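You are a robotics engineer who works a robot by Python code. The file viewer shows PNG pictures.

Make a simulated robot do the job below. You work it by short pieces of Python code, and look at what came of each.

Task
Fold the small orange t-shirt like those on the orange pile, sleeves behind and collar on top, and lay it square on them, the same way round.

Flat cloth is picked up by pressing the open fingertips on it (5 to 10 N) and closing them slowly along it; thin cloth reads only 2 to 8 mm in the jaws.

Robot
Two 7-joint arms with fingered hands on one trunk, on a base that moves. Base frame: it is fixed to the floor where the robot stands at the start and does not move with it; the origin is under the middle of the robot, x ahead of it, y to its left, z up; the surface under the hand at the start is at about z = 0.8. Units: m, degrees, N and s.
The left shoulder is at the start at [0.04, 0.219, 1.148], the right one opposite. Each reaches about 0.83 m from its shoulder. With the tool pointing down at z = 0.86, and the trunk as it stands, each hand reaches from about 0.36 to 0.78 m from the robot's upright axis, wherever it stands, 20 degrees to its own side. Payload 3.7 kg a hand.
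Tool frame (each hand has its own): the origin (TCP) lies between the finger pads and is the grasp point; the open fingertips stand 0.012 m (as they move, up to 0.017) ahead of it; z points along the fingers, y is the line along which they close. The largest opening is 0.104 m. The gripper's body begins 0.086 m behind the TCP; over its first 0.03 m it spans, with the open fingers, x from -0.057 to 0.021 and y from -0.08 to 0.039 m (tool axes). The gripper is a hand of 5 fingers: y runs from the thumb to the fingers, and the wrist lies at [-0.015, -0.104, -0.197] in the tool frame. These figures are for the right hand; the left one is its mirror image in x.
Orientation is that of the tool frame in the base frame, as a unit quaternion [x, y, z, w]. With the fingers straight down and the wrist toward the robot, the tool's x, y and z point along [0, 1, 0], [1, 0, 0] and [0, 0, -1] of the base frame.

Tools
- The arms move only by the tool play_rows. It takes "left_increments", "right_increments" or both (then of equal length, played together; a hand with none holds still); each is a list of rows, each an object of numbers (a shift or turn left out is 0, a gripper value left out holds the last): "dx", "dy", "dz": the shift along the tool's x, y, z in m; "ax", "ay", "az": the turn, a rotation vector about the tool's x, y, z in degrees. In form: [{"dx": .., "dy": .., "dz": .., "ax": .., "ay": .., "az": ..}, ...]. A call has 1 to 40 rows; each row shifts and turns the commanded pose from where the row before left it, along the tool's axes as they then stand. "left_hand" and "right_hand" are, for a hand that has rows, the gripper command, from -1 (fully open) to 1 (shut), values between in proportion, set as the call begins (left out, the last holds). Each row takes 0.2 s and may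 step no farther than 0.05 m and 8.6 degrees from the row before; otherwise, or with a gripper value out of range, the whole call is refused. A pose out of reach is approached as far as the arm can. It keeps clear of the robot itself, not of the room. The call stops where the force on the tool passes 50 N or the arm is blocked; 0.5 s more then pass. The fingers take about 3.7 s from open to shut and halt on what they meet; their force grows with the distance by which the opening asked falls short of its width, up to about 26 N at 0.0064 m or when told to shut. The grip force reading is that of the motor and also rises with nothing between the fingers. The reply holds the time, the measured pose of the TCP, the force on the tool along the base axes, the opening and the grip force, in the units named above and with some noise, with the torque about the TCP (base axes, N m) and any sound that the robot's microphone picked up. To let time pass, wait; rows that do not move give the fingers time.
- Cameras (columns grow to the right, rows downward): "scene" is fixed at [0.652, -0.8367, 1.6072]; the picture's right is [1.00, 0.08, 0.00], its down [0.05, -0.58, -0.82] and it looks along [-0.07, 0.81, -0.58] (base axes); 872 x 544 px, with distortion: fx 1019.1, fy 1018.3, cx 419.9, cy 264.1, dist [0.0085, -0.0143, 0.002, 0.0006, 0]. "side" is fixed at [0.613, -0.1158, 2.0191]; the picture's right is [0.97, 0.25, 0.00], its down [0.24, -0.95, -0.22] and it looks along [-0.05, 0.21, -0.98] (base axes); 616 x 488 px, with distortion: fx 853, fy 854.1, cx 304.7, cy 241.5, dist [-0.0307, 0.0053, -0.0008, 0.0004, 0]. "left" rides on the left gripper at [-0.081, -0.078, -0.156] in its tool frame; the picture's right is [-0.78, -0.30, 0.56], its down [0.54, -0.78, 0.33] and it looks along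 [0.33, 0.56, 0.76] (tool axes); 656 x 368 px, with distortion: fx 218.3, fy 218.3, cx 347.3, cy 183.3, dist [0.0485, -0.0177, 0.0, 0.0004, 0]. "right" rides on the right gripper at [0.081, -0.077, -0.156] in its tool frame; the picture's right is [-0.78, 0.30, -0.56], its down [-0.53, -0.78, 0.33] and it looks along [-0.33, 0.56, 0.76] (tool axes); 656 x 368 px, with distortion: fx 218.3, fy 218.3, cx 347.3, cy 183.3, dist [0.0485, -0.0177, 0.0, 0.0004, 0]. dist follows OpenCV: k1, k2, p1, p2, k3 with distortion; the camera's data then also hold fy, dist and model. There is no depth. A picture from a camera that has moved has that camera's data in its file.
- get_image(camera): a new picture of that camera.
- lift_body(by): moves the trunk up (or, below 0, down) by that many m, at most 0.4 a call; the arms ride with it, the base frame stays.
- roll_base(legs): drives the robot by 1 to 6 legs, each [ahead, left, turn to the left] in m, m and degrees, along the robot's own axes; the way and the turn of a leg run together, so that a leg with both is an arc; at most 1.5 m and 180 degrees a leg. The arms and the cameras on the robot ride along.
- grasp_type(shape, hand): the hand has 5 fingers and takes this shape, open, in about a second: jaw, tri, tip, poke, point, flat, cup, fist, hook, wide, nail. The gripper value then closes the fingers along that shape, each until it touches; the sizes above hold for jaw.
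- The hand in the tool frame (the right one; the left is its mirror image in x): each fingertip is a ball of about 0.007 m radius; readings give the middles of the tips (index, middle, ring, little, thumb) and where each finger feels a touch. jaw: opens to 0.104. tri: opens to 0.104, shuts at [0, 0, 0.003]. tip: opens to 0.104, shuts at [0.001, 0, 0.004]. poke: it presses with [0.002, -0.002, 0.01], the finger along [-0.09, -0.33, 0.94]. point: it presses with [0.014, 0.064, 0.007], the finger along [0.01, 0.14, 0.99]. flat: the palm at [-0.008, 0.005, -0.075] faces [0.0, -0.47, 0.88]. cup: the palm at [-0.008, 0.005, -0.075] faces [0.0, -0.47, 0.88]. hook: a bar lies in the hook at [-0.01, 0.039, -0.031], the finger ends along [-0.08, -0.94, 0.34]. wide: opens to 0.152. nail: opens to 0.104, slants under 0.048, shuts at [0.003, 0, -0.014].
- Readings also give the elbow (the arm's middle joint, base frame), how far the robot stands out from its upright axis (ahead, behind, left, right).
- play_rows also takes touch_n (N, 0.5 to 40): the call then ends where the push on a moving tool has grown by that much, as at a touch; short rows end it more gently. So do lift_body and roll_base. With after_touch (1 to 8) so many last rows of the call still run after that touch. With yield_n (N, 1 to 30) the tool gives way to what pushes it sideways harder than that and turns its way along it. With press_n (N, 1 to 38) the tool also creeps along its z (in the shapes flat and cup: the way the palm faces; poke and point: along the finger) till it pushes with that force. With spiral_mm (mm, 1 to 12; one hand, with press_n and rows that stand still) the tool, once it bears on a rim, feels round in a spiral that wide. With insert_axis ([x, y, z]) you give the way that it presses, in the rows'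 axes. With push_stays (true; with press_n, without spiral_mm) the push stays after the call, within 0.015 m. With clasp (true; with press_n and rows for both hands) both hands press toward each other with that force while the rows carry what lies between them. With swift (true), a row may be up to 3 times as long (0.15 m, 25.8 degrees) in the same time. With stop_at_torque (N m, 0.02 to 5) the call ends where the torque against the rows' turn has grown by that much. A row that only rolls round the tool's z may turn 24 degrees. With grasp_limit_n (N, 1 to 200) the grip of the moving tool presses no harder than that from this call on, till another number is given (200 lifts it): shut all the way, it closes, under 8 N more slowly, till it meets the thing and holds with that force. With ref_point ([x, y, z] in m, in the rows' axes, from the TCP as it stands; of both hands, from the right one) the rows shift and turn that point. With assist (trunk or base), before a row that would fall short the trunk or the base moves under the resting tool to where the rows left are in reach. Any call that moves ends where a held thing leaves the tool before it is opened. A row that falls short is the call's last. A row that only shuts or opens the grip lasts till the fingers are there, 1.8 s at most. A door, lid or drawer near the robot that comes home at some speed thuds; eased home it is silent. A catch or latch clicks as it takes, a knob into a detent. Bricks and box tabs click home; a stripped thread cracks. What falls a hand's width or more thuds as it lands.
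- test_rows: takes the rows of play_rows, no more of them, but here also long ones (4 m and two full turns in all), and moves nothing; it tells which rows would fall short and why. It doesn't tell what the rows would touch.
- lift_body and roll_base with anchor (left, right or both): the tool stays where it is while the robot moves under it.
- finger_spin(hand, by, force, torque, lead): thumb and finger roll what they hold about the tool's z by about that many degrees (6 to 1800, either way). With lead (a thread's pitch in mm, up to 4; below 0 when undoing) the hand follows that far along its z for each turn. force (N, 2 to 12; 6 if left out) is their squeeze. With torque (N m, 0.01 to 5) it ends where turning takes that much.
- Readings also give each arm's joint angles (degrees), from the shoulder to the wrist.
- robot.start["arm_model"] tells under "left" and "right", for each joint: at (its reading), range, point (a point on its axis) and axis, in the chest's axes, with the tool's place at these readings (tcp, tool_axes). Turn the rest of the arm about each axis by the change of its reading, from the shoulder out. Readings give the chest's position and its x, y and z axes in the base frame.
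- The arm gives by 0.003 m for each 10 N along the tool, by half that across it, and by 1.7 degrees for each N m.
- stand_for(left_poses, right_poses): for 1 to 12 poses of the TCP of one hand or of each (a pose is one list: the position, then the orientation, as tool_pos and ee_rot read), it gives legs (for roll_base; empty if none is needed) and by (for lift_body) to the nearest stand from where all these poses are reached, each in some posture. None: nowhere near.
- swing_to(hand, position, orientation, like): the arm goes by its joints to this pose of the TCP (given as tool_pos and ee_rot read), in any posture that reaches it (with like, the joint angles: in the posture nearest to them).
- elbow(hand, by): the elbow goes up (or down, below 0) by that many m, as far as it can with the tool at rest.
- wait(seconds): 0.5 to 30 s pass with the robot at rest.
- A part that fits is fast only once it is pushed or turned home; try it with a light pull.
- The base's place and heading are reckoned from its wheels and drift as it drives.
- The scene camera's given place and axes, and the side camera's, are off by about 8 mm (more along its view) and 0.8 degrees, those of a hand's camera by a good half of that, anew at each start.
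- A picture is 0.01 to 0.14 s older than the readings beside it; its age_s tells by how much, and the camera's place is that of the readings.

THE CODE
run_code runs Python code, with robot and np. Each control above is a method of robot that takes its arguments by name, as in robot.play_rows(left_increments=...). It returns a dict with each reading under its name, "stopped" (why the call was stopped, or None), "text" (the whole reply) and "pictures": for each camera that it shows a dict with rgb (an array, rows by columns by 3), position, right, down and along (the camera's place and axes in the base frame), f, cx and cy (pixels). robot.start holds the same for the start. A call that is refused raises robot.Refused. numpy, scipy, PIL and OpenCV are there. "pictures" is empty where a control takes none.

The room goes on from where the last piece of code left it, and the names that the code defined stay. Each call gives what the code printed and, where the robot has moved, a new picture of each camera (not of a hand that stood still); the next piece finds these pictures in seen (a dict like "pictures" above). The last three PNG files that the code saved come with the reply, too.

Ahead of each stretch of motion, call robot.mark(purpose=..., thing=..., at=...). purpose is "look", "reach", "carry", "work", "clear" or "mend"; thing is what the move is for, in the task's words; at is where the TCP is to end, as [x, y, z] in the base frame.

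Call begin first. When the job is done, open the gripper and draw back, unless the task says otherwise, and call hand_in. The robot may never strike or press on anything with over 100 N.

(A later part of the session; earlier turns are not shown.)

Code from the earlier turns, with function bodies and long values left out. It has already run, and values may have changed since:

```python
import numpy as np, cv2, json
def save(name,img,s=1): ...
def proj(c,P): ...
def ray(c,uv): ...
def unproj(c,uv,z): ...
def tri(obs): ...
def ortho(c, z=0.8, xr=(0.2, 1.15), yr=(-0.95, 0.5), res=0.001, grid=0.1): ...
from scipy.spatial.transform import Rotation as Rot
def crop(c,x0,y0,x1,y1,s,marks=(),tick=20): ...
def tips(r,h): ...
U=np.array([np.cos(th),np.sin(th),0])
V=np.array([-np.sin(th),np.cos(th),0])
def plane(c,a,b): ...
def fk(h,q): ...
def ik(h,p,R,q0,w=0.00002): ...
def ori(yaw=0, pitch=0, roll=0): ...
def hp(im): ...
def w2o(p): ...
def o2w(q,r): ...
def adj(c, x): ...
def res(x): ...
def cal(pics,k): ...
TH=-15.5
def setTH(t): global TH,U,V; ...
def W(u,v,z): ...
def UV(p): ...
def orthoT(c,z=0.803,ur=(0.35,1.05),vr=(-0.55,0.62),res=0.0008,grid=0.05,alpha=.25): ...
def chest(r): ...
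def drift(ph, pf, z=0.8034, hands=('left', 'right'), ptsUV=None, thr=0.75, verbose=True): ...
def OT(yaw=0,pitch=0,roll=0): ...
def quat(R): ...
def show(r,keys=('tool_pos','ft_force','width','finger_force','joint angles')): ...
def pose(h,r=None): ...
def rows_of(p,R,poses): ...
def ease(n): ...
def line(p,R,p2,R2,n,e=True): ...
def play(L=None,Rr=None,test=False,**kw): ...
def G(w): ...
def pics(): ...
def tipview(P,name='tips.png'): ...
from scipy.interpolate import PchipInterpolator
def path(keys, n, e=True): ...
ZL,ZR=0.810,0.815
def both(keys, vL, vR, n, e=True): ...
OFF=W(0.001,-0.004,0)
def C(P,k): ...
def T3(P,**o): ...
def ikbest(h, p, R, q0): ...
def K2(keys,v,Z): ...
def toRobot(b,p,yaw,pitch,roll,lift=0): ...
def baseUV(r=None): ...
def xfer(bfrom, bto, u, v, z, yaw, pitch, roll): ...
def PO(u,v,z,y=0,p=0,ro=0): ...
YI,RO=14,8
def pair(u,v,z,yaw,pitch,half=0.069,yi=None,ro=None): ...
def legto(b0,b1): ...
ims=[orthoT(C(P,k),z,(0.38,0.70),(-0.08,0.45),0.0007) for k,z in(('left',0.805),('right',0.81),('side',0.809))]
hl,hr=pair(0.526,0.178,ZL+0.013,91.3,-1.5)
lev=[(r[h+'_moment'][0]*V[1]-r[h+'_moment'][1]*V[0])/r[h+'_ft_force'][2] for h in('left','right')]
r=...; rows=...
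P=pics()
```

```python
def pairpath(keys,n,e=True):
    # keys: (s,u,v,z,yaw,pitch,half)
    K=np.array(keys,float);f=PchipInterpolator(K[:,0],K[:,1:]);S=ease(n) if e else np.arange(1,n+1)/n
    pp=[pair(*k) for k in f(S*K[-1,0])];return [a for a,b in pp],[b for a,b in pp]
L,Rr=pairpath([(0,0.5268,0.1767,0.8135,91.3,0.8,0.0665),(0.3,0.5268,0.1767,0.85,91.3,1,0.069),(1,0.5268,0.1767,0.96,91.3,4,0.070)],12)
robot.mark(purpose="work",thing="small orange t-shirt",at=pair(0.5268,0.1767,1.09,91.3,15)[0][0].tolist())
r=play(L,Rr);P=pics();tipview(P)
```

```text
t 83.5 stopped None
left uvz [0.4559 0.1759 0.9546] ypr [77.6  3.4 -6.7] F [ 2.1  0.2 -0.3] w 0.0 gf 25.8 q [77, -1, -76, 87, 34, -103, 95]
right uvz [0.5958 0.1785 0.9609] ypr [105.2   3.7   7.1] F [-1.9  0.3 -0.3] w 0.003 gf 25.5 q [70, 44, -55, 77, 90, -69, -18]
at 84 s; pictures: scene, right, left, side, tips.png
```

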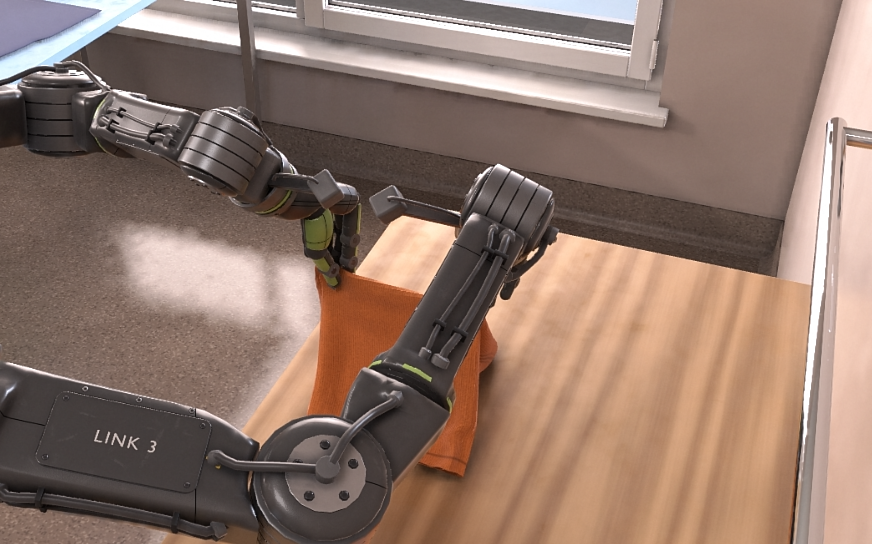

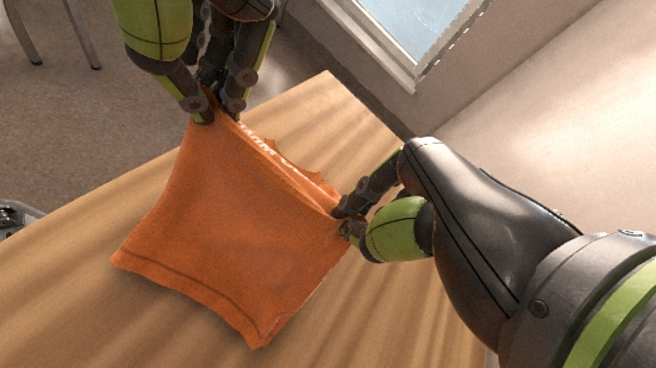

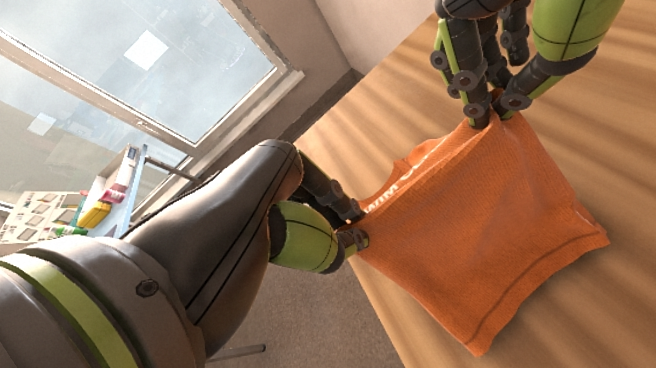

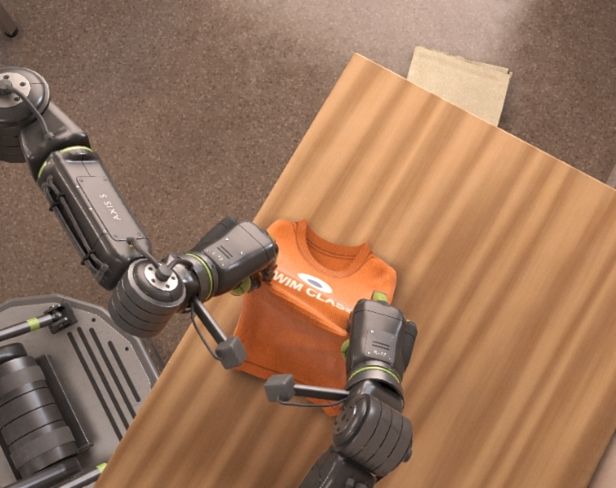

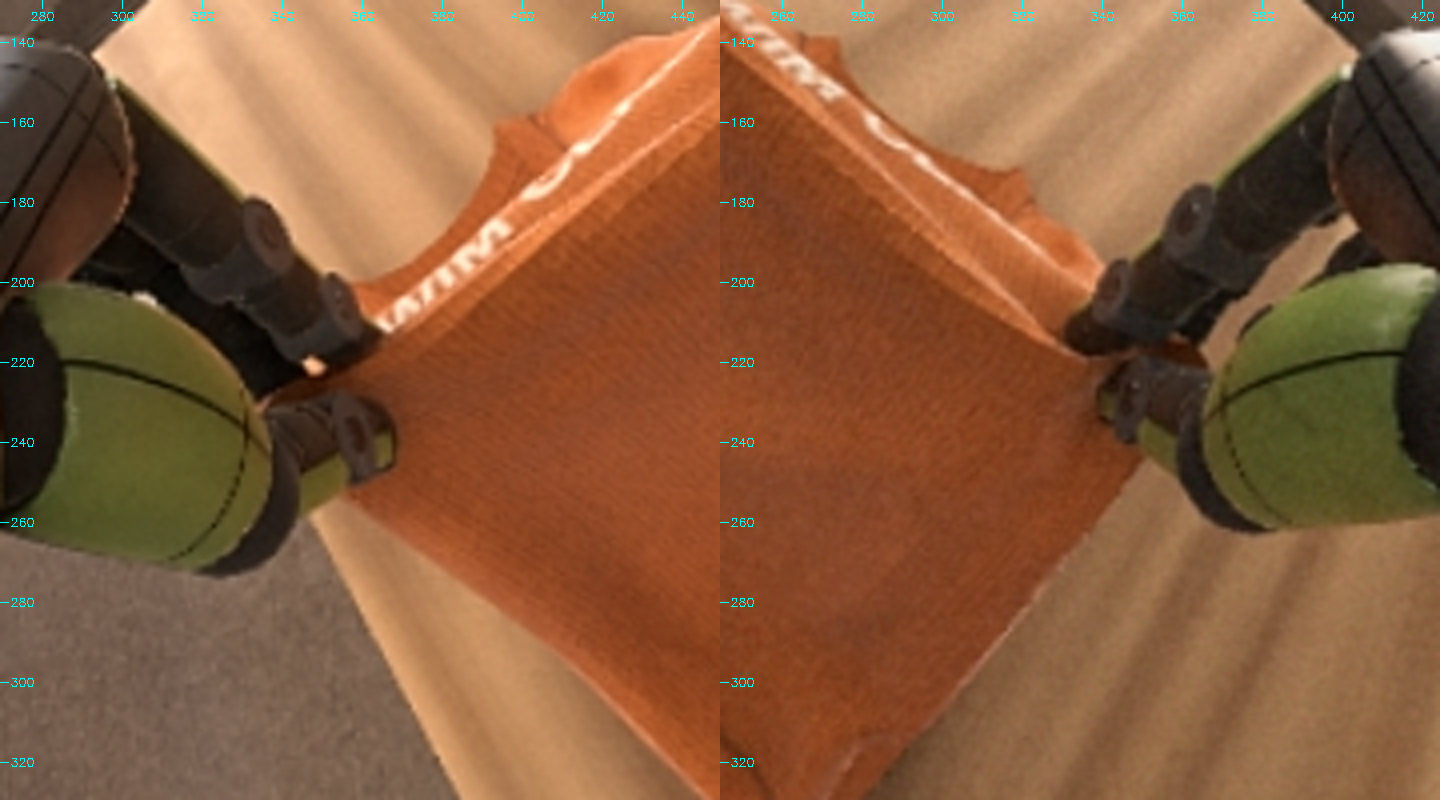

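```python
L,Rr=pairpath([(0,0.526,0.177,0.955,91.3,3.6,0.0698),(0.3,0.526,0.177,0.995,91.3,8,0.0683),(1,0.526,0.177,1.095,91.3,20,0.068)],13)
t=play(L,Rr,test=True)
if 'every row is in reach' in t['text']:
    r=play(L,Rr);P=pics();tipview(P);save('a.png',crop(P['side'],200,200,460,440,4))
```

```text
every row is in reach
left fingertips at the last pose, as now bent (base frame): [[0.496, 0.047, 1.092], [0.478, 0.056, 1.093], [0.464, 0.059, 1.094], [0.449, 0.064, 1.106], [0.483, 0.036, 1.087]]
right fingertips at the last pose, as now bent (base frame): [[0.612, 0.019, 1.097], [0.631, 0.031, 1.103], [0.648, 0.019, 1.1], [0.664, 0.017, 1.112], [0.624, 0.011, 1.097]]
t 87.0 stopped None
left uvz [0.4579 0.1749 1.0946] ypr [76.3 19.6 -3. ] F [ 1.2 -0.1 -0.6] w 0.0 gf 26.0 q [106, -4, -88, 88, 50, -104, 101]
right uvz [0.5949 0.1779 1.0997] ypr [106.1  19.4   3.1] F [-1.6  0.3 -0.1] w 0.0016 gf 26.5 q [77, 49, -48, 84, 96, -67, -17]
at 87 s; pictures: scene, right, left, side, tips.png, a.png
```

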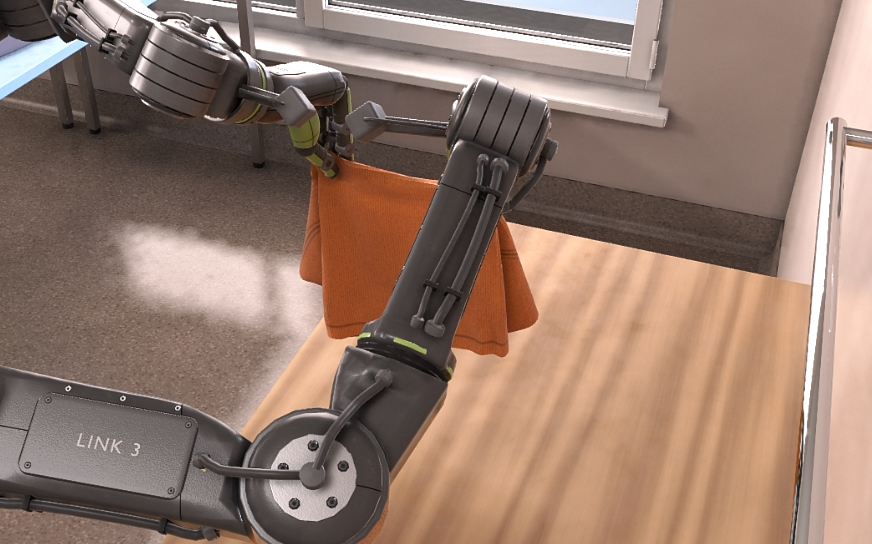

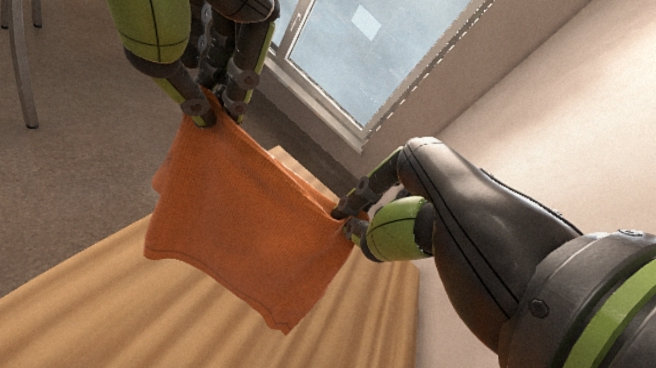

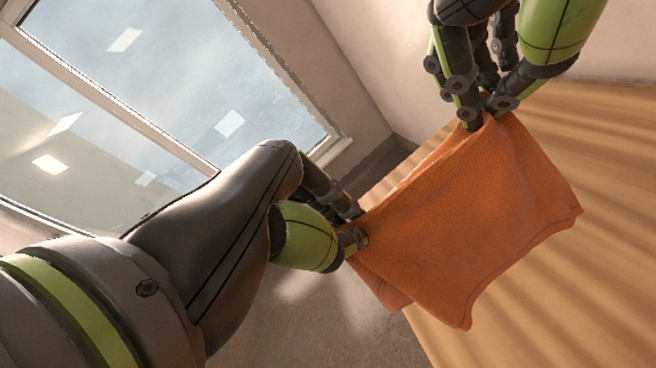

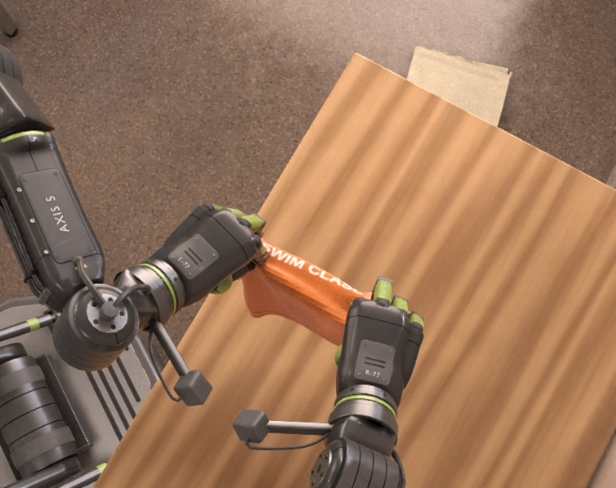

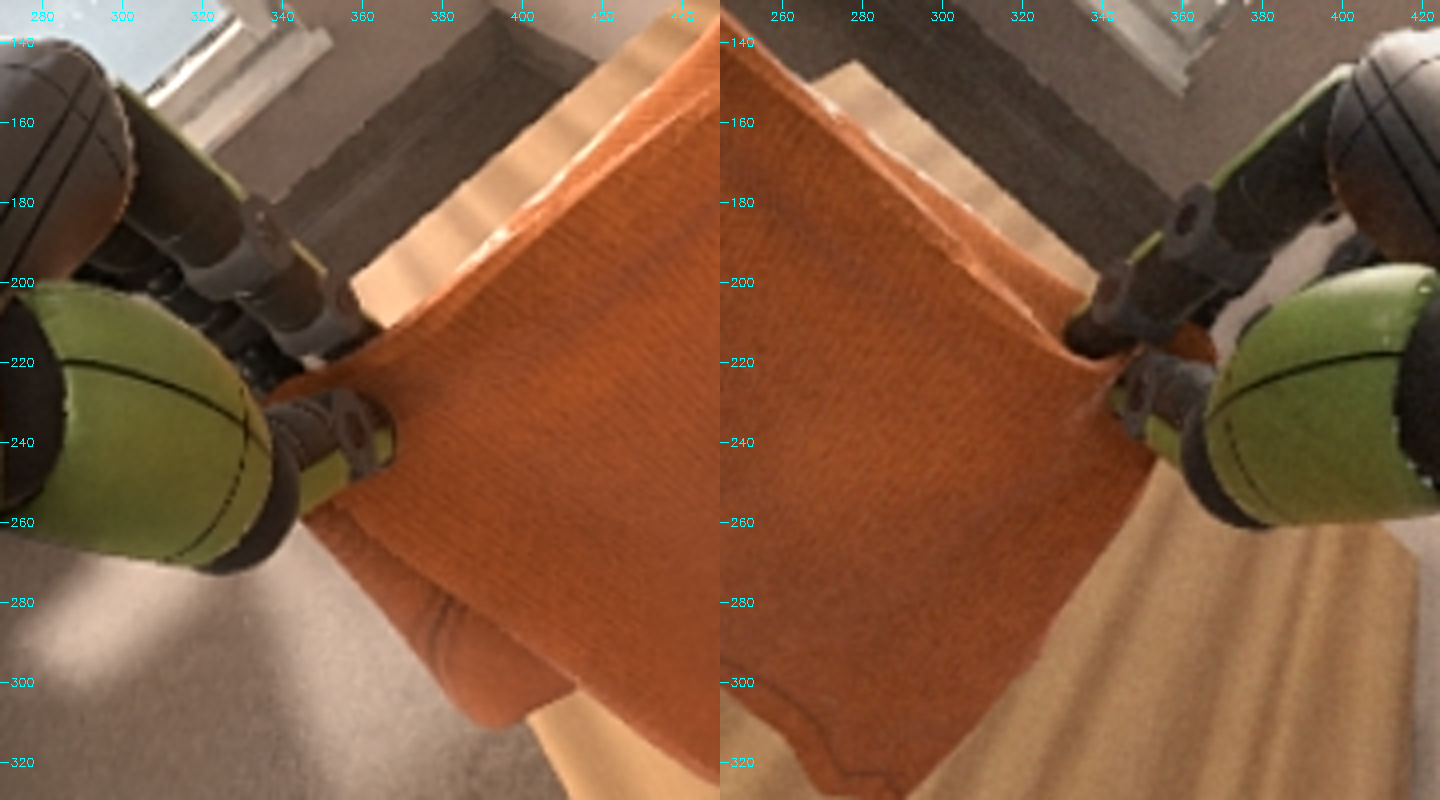

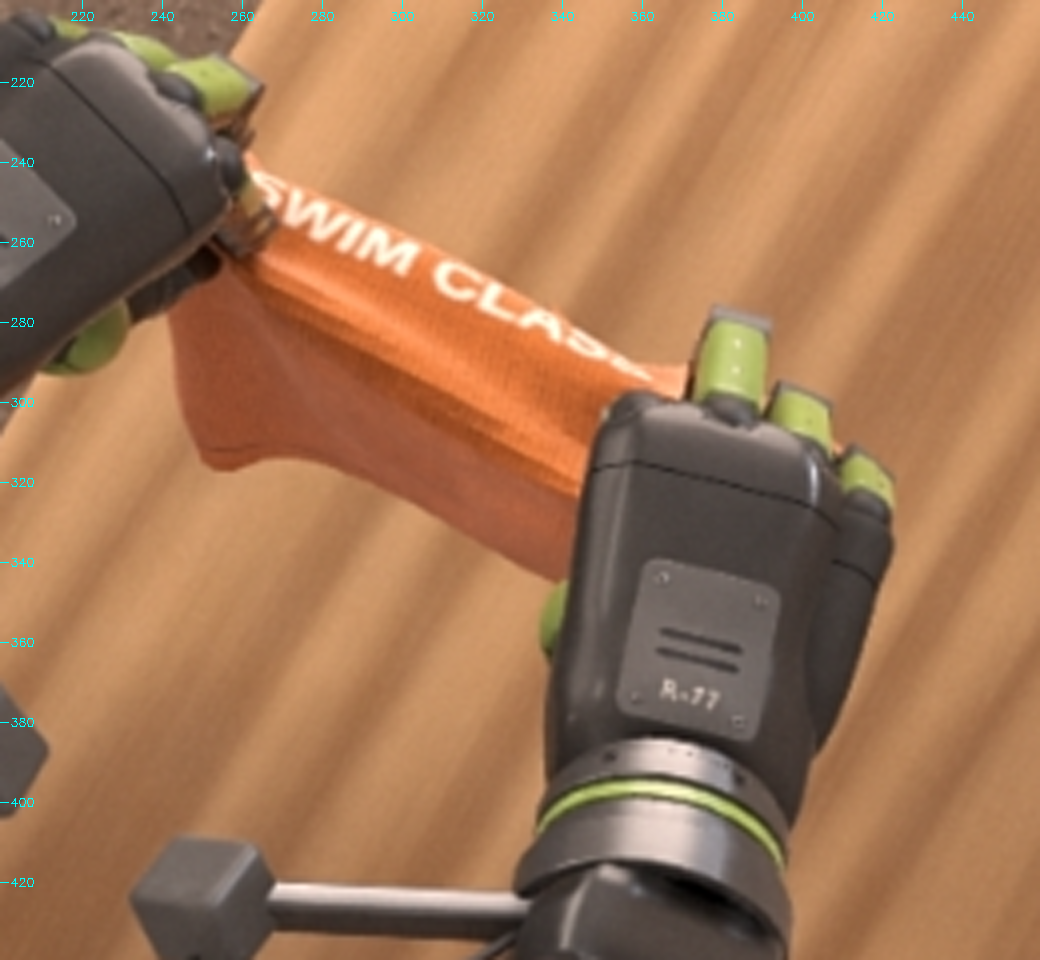

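```python
print(r['left_fingertips'],r['right_fingertips'])
DR=dict(t=np.array([-0.010,0.009]),c=np.array([0.535,0.17]),a=1.3)
def C(P,k):
    c=cal(P,k)
    if k in('side','scene'):
        Rz=Rot.from_euler('z',DR['a'],degrees=True).as_matrix();o=W(*DR['c'],0)
        c['position']=Rz@(c['position']+OFF-o)+o+W(*DR['t'],0)
        for a in('right','down','along'): c[a]=Rz@c[a]
    return c
T3(P,scene=(330,337),right=(148,257),left=(466,330),side=(255,316))
T3(P,scene=(505,355),right=(285,334),left=(582,212))
T3(P,scene=(303,277),right=(155,188),left=(393,311))
for uv in[(302,275),(537,315),(515,331)]:
    d=ray(C(P,'scene'),[uv])[0];o=C(P,'scene')['position']
    print([UV(o+d*(v-o@V)/(d@V)).round(3).tolist() for v in(0.16,0.18,0.20)])
save('a.png',crop(P['scene'],280,130,560,380,4));save('b.png',crop(P['right'],120,60,400,350,3.5));save('c.png',crop(P['left'],320,80,600,350,3.5))
```

```text
[[-0.0068, 0.0048, 0.0039], [0.0134, 0.005, 0.0042], [0.0269, 0.0005, -0.0001], [0.042, 0.001, -0.0126], [-0.001, -0.0113, 0.0032]] [[0.0067, 0.0042, 0.0053], [-0.0117, 0.0192, 0.0023], [-0.0285, 0.0052, -0.0004], [-0.0429, 0.0065, -0.0129], [-0.0055, -0.0012, 0.0005]]
[0.4686 0.1337 0.9   ] [[4.2, 0.9], [-3.6, -1.0], [0.8, -2.5], [-2.8, -0.7]]
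[0.6505 0.1575 0.9142] [[-2.2, 2.0], [-0.4, -0.4], [-0.2, -3.1]]
[0.4096 0.1818 0.9299] [[1.0, 1.5], [-3.3, -2.8], [1.3, -2.1]]
[[0.42, 0.16, 0.952], [0.408, 0.18, 0.936], [0.397, 0.2, 0.919]]
[[0.681, 0.16, 0.977], [0.677, 0.18, 0.961], [0.672, 0.2, 0.945]]
[[0.66, 0.16, 0.95], [0.655, 0.18, 0.933], [0.65, 0.2, 0.917]]
at 87 s; pictures: a.png, b.png, c.png
```

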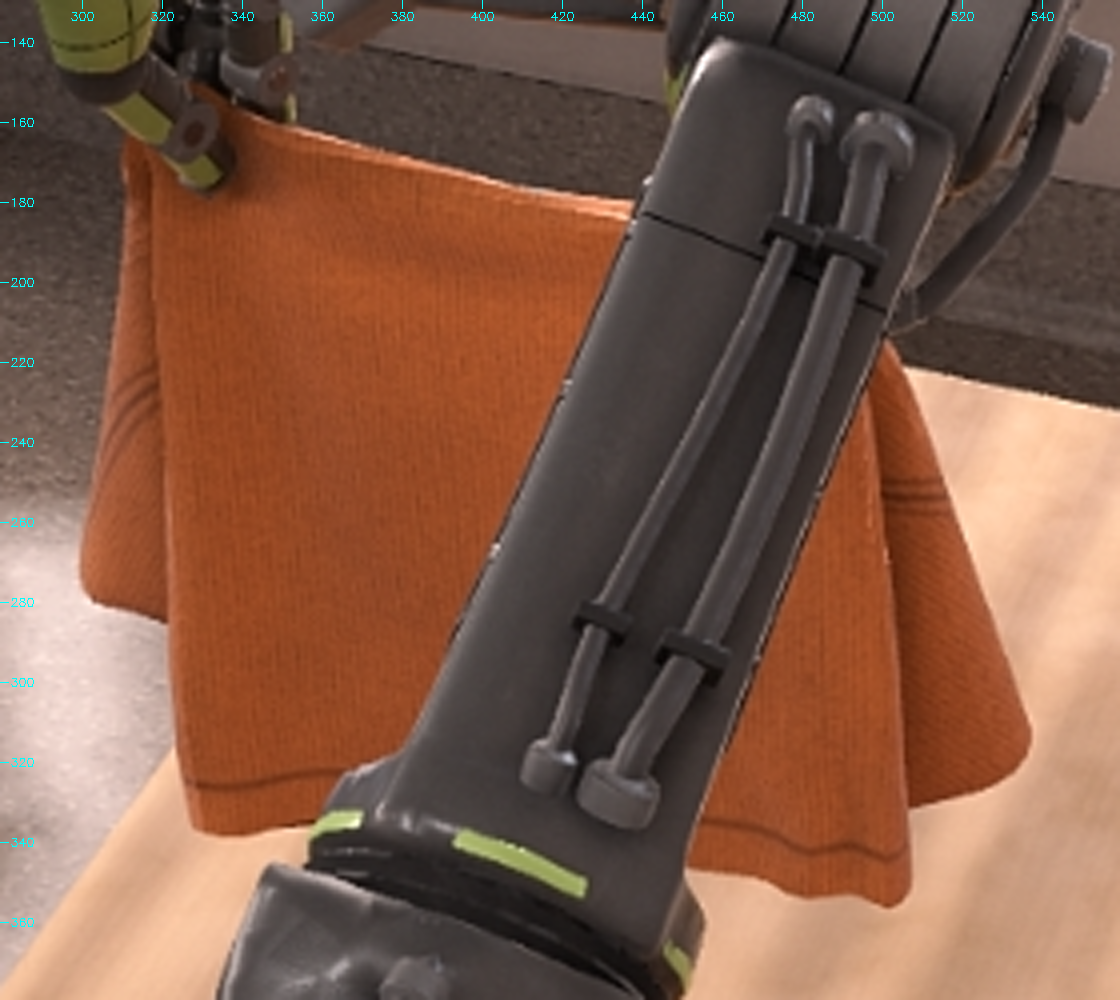

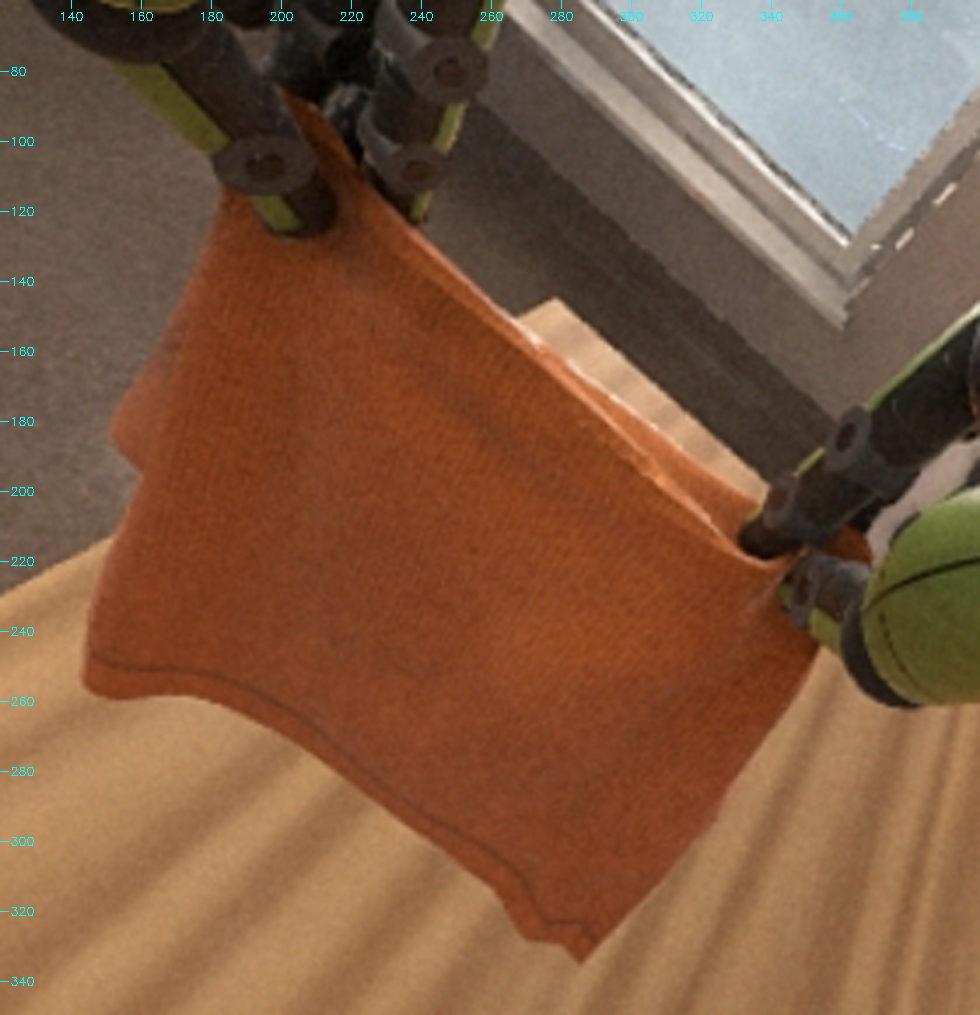

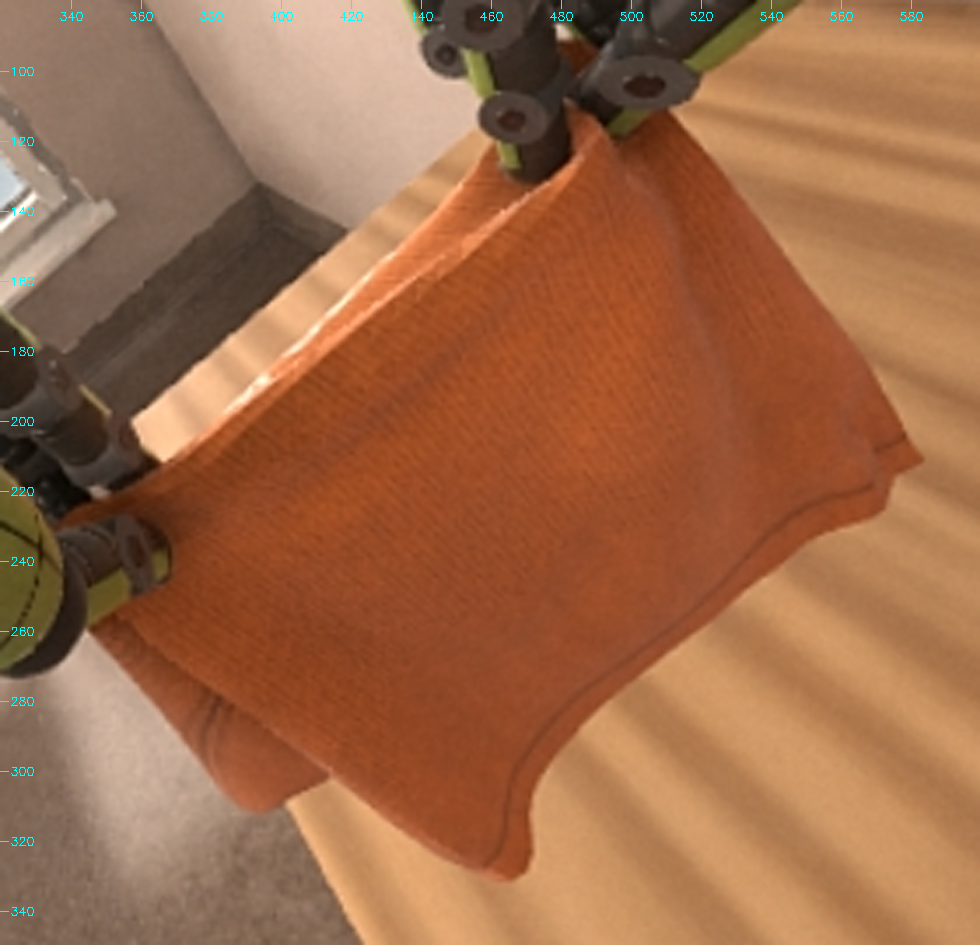

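```python
robot.mark(purpose="mend",thing="small orange t-shirt",at=W(0.66,0.06,1.095).tolist())
leg=legto(baseUV(),(0.10,0.13,0.0));leg[2]*=0.965;print(leg)
r=robot.roll_base(legs=[leg]);show(r);print(baseUV());print(r['right_fingertips'])
P=pics()
```

```text
[0.17102209728850923, 0.3276220734041675, -57.706999999999994]
t 90.2 stopped None
left uvz [0.6109 0.0271 1.0956] ypr [15.8 19.8 -2.9] F [ 1.1 -3.  -0.5] w 0.0 gf 26.6 q [106, -4, -88, 88, 50, -104, 101]
right uvz [ 0.6809 -0.0886  1.0993] ypr [45.7 19.4  3.3] F [-1.1  2.7 -0.3] w 0.0002 gf 26.4 q [77, 50, -48, 84, 96, -66, -17]
[ 0.09307649  0.12875642 -0.6       ]
[[0.006, -0.002, 0.0034], [-0.0107, 0.0199, 0.0033], [-0.0284, 0.0034, 0.0006], [-0.0423, 0.0061, -0.0132], [-0.0076, 0.0075, -0.0026]]
at 90 s; pictures: scene, right, left, side
```

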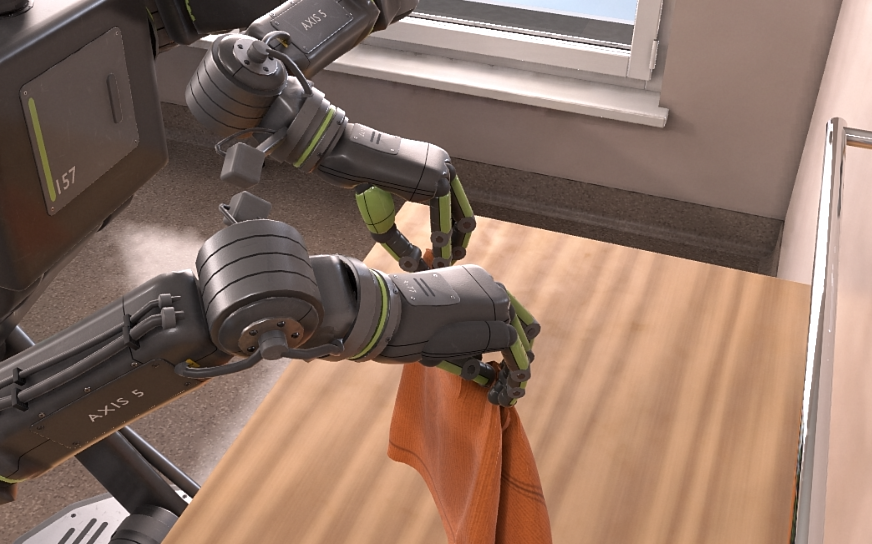

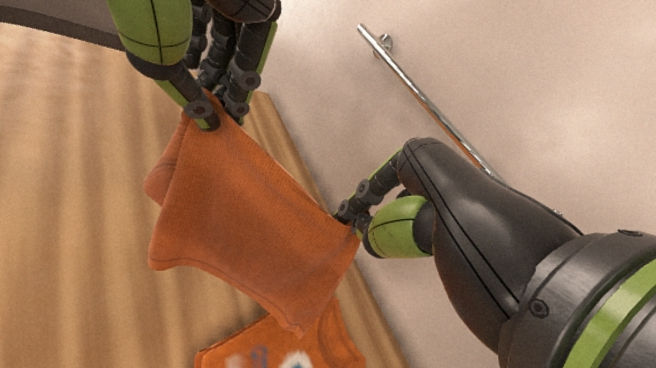

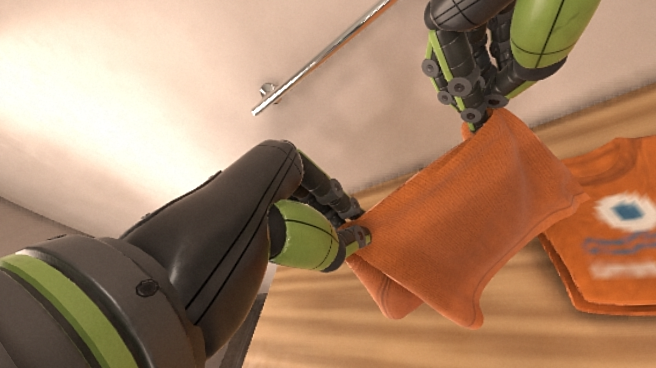

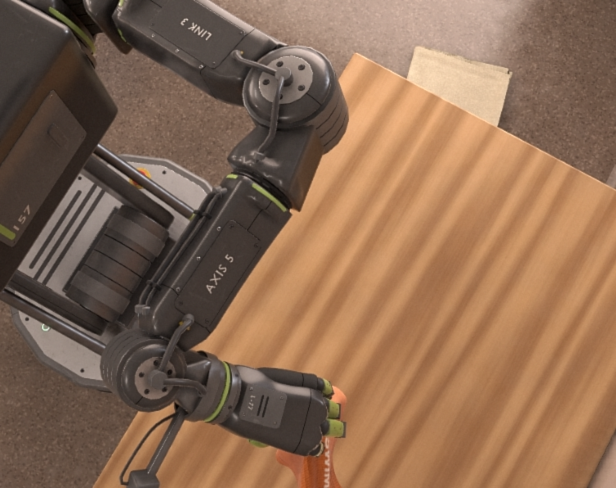

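```python
DR=dict(t=np.array([0.,0.]),c=np.array([0.535,0.17]),a=0.0)
PINL=np.array([-0.002,-0.003,0.004]);PINR=np.array([-0.009,0.013,0.0])
def pins(r=None):
    (a,Ra),(b,Rb)=pose('left',r),pose('right',r);return a+Ra@PINL,b+Rb@PINR-[0,0,ZR-ZL]
a,b=pins();print(UV(a),UV(b),np.linalg.norm(a-b),np.degrees(np.arctan2(-(a-b)@U,(a-b)@V)))
def pp(u,v,z,yaw,pitch,beta,half,fr=0.7,dy=0):
    Z=Rot.from_euler('z',TH+yaw,degrees=True).as_matrix()
    side=Z@Rot.from_euler('x',beta,degrees=True).as_matrix()[:,1]
    A=Z@Rot.from_euler('x',beta*fr,degrees=True).as_matrix()@Rot.from_euler('y',-pitch,degrees=True).as_matrix()
    Rl=A@ori(-YI,0,-RO);Rr=A@ori(YI,0,RO);c=W(u,v,z)
    return (c+half*side-Rl@PINL,Rl),(c-half*side+[0,0,ZR-ZL]-Rr@PINR,Rr)
def ppath(keys,n,e=True):
    K=np.array(keys,float);f=PchipInterpolator(K[:,0],K[:,1:]);S=ease(n) if e else np.arange(1,n+1)/n
    q=[pp(*k) for k in f(S*K[-1,0])];return [x for x,y in q],[y for x,y in q]
def camgap(l,r_): return np.linalg.norm(l[0]+l[1]@[-0.083,-0.086,-0.17]-r_[0]-r_[1]@[0.085,-0.085,-0.168])
HALF=np.linalg.norm(a-b)/2-0.0018
hl,hr=pp(0.72,0.14,1.085,0,20,30,HALF)
mid=pp(0.69,0.06,1.09,17,20,8,HALF)
L=line(*pose('left'),*mid[0],7,False)+line(*mid[0],*hl,9,False);Rr=line(*pose('right'),*mid[1],7,False)+line(*mid[1],*hr,9,False)
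print([round(np.linalg.norm(l[0]+l[1]@PINL-r_[0]-r_[1]@PINR+[0,0,0.005]),4) for l,r_ in zip(L,Rr)])
print([round(camgap(l,r_),3) for l,r_ in zip(L,Rr)])
t=play(L,Rr,test=True)
```

```text
[0.61001514 0.02460599 1.09092158] [ 0.69604552 -0.085919    1.09811708] 0.1402454138289426 37.896458066512295
[np.float64(0.1384), np.float64(0.1369), np.float64(0.1359), np.float64(0.1354), np.float64(0.1353), np.float64(0.1357), np.float64(0.1366), np.float64(0.1352), np.float64(0.1341), np.float64(0.1333), np.float64(0.1329), np.float64(0.1329), np.float64(0.1333), np.float64(0.134), np.float64(0.1351), np.float64(0.1366)]
[np.float64(0.061), np.float64(0.059), np.float64(0.058), np.float64(0.058), np.float64(0.058), np.float64(0.059), np.float64(0.061), np.float64(0.059), np.float64(0.058), np.float64(0.058), np.float64(0.058), np.float64(0.058), np.float64(0.059), np.float64(0.06), np.float64(0.061), np.float64(0.063)]
every row is in reach
left fingertips at the last pose, as now bent (base frame): [[0.752, -0.008, 1.118], [0.761, 0.008, 1.126], [0.763, 0.022, 1.132], [0.767, 0.032, 1.148], [0.74, 0.003, 1.117]]
right fingertips at the last pose, as now bent (base frame): [[0.703, -0.097, 1.054], [0.724, -0.115, 1.055], [0.709, -0.13, 1.045], [0.705, -0.148, 1.05], [0.71, -0.113, 1.056]]
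at 92 s; pictures: scene, side
```

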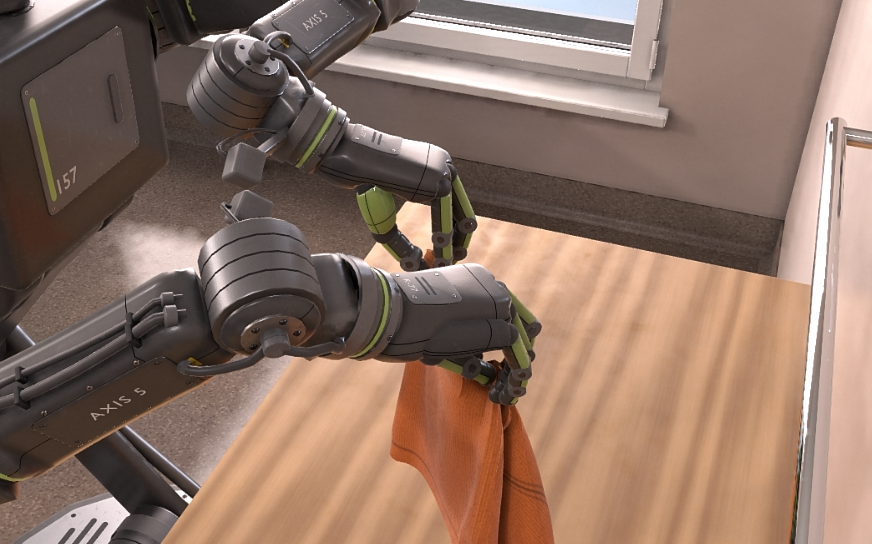

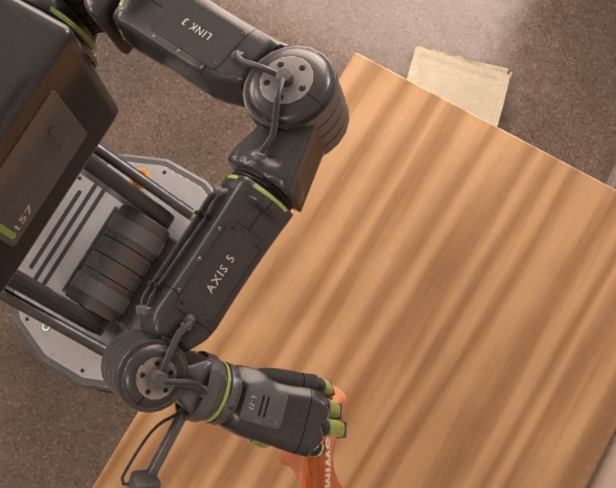

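```python
hl,hr=pp(0.72,0.14,1.065,0,20,18,HALF)
mid=pp(0.69,0.06,1.087,17,20,4,HALF+0.0005)
L=line(*pose('left'),*mid[0],7,False)+line(*mid[0],*hl,8,False);Rr=line(*pose('right'),*mid[1],7,False)+line(*mid[1],*hr,8,False)
robot.mark(purpose="mend",thing="small orange t-shirt",at=hl[0].tolist())
r=play(L,Rr);print(r['right_fingertips']);P=pics()
def face(P,k,u0,vr=(-0.08,0.36),zr=(0.78,1.14),res=0.0007):
    vs=np.arange(vr[1],vr[0],-res);zs=np.arange(zr[1],zr[0],-res);Vv,Zz=np.meshgrid(vs,zs)
    Pw=u0*U+Vv[...,None]*V+Zz[...,None]*np.array([0,0,1.]);c=C(P,k);uv=proj(c,Pw).astype(np.float32)
    im=cv2.remap(c['rgb'],uv[...,0],uv[...,1],cv2.INTER_CUBIC).copy();ov=im.copy()
    for z in np.arange(np.ceil(zr[0]/.05)*.05,zr[1],.05):
        y=int((zr[1]-z)/res);cv2.line(ov,(0,y),(im.shape[1],y),(0,255,255),1);cv2.putText(im,'%.2f'%z,(2,y-2),0,.42,(0,255,255),1)
    for v in np.arange(np.ceil(vr[0]/.05)*.05,vr[1],.05):
        x=int((vr[1]-v)/res);cv2.line(ov,(x,0),(x,im.shape[0]),(0,255,255),1);cv2.putText(im,'%.2f'%v,(x+2,12),0,.42,(0,255,255),1)
    return cv2.addWeighted(im,.75,ov,.25,0)
save('f.png',np.hstack([face(P,'left',0.72),face(P,'right',0.72)]))
```

```text
t 95.2 stopped None
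left uvz [0.7225 0.2067 1.0896] ypr [-18.8  15.8   9.7] F [-1.1 -3.3 -2. ] w 0.0 gf 26.3 q [105, 30, -91, 91, 57, -65, 50]
right uvz [0.7073 0.0851 1.0467] ypr [10.1 22.2 16. ] F [1.1 3.3 1.4] w 0.0002 gf 26.0 q [72, 31, -60, 99, 41, -62, 55]
[[0.006, -0.003, 0.0015], [-0.0107, 0.0199, 0.0033], [-0.0284, 0.0034, 0.0006], [-0.0423, 0.0061, -0.0132], [-0.0076, 0.0075, -0.0026]]
at 95 s; pictures: scene, right, left, side, f.png
```

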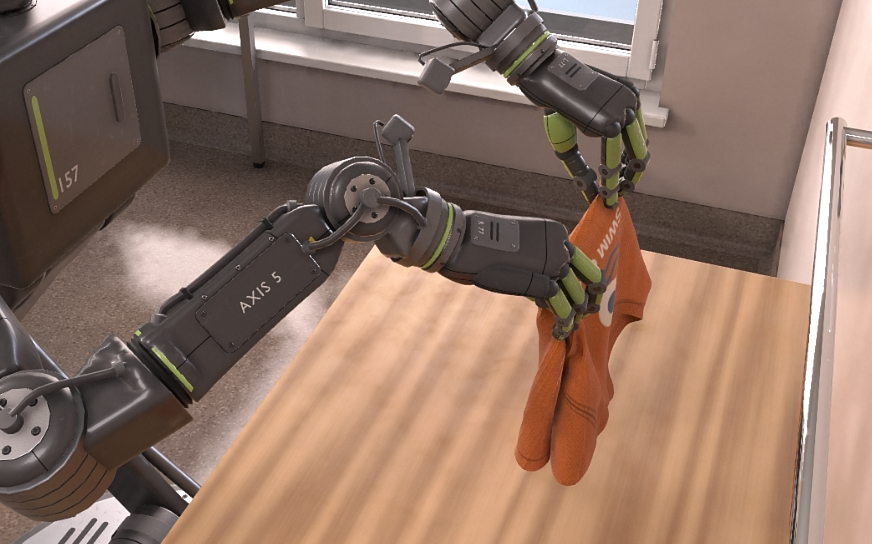

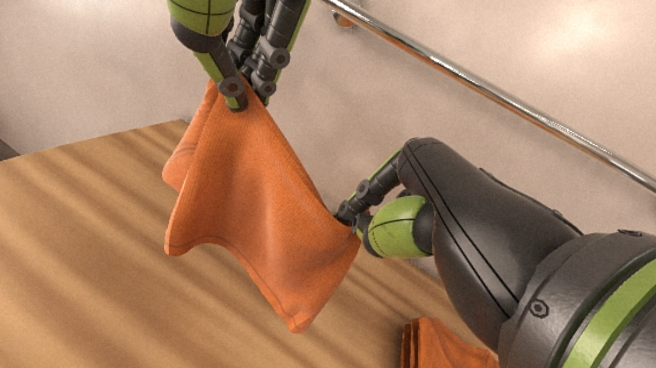

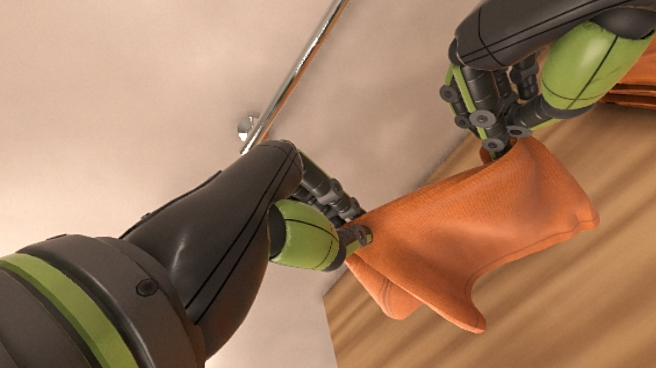

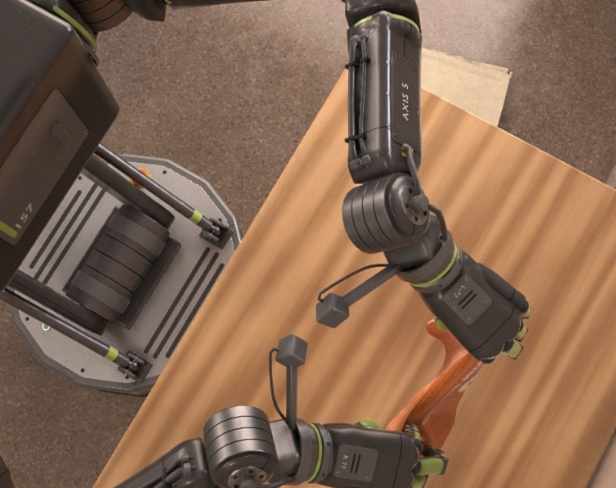

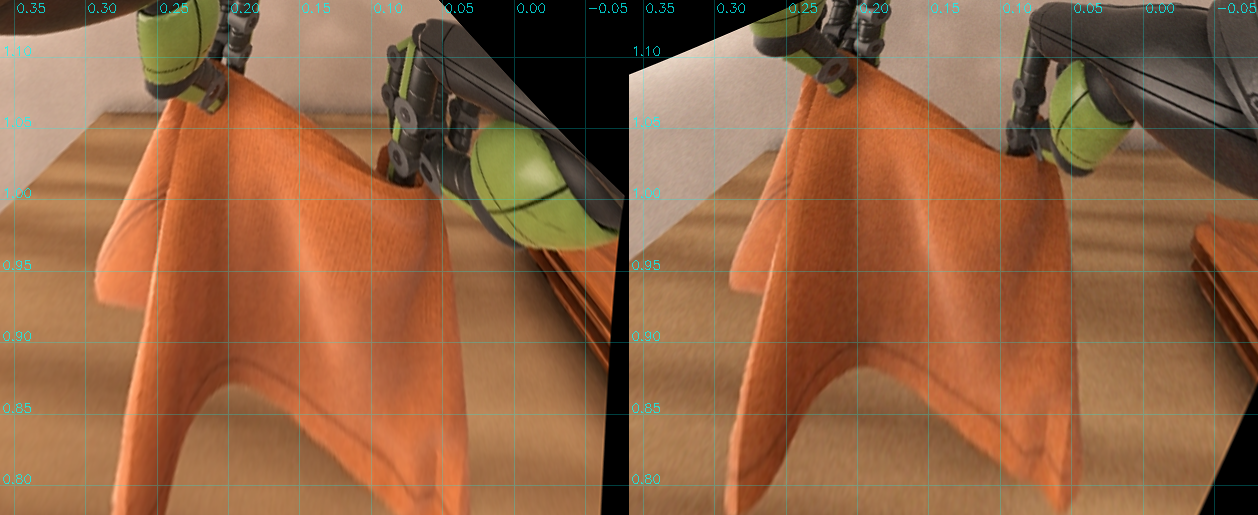

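```python
HALF-=0.0022
L,Rr=ppath([(0,0.72,0.14,1.065,0,20,18,HALF+0.001),(0.4,0.70,0.14,1.058,2,14,7,HALF),(1,0.66,0.14,1.04,4,3,0,HALF)],12)
robot.mark(purpose="mend",thing="small orange t-shirt",at=L[-1][0].tolist())
r=play(L,Rr);P=pics()
save('f.png',np.hstack([face(P,'left',0.65),face(P,'right',0.65)]));save('a.png',crop(P['scene'],380,200,660,520,3.3))
```

```text
t 98.1 stopped None
left uvz [0.6587 0.2085 1.0453] ypr [-9.9  2.9 -7.3] F [-0.4 -3.1  0.1] w 0.0 gf 26.6 q [100, 36, -87, 98, 70, -69, 59]
right uvz [0.6493 0.0773 1.0447] ypr [17.8  2.9  7.2] F [0.6 3.1 0. ] w 0.0004 gf 26.1 q [81, 29, -62, 97, 61, -82, 45]
at 98 s; pictures: scene, right, left, side, f.png, a.png
```

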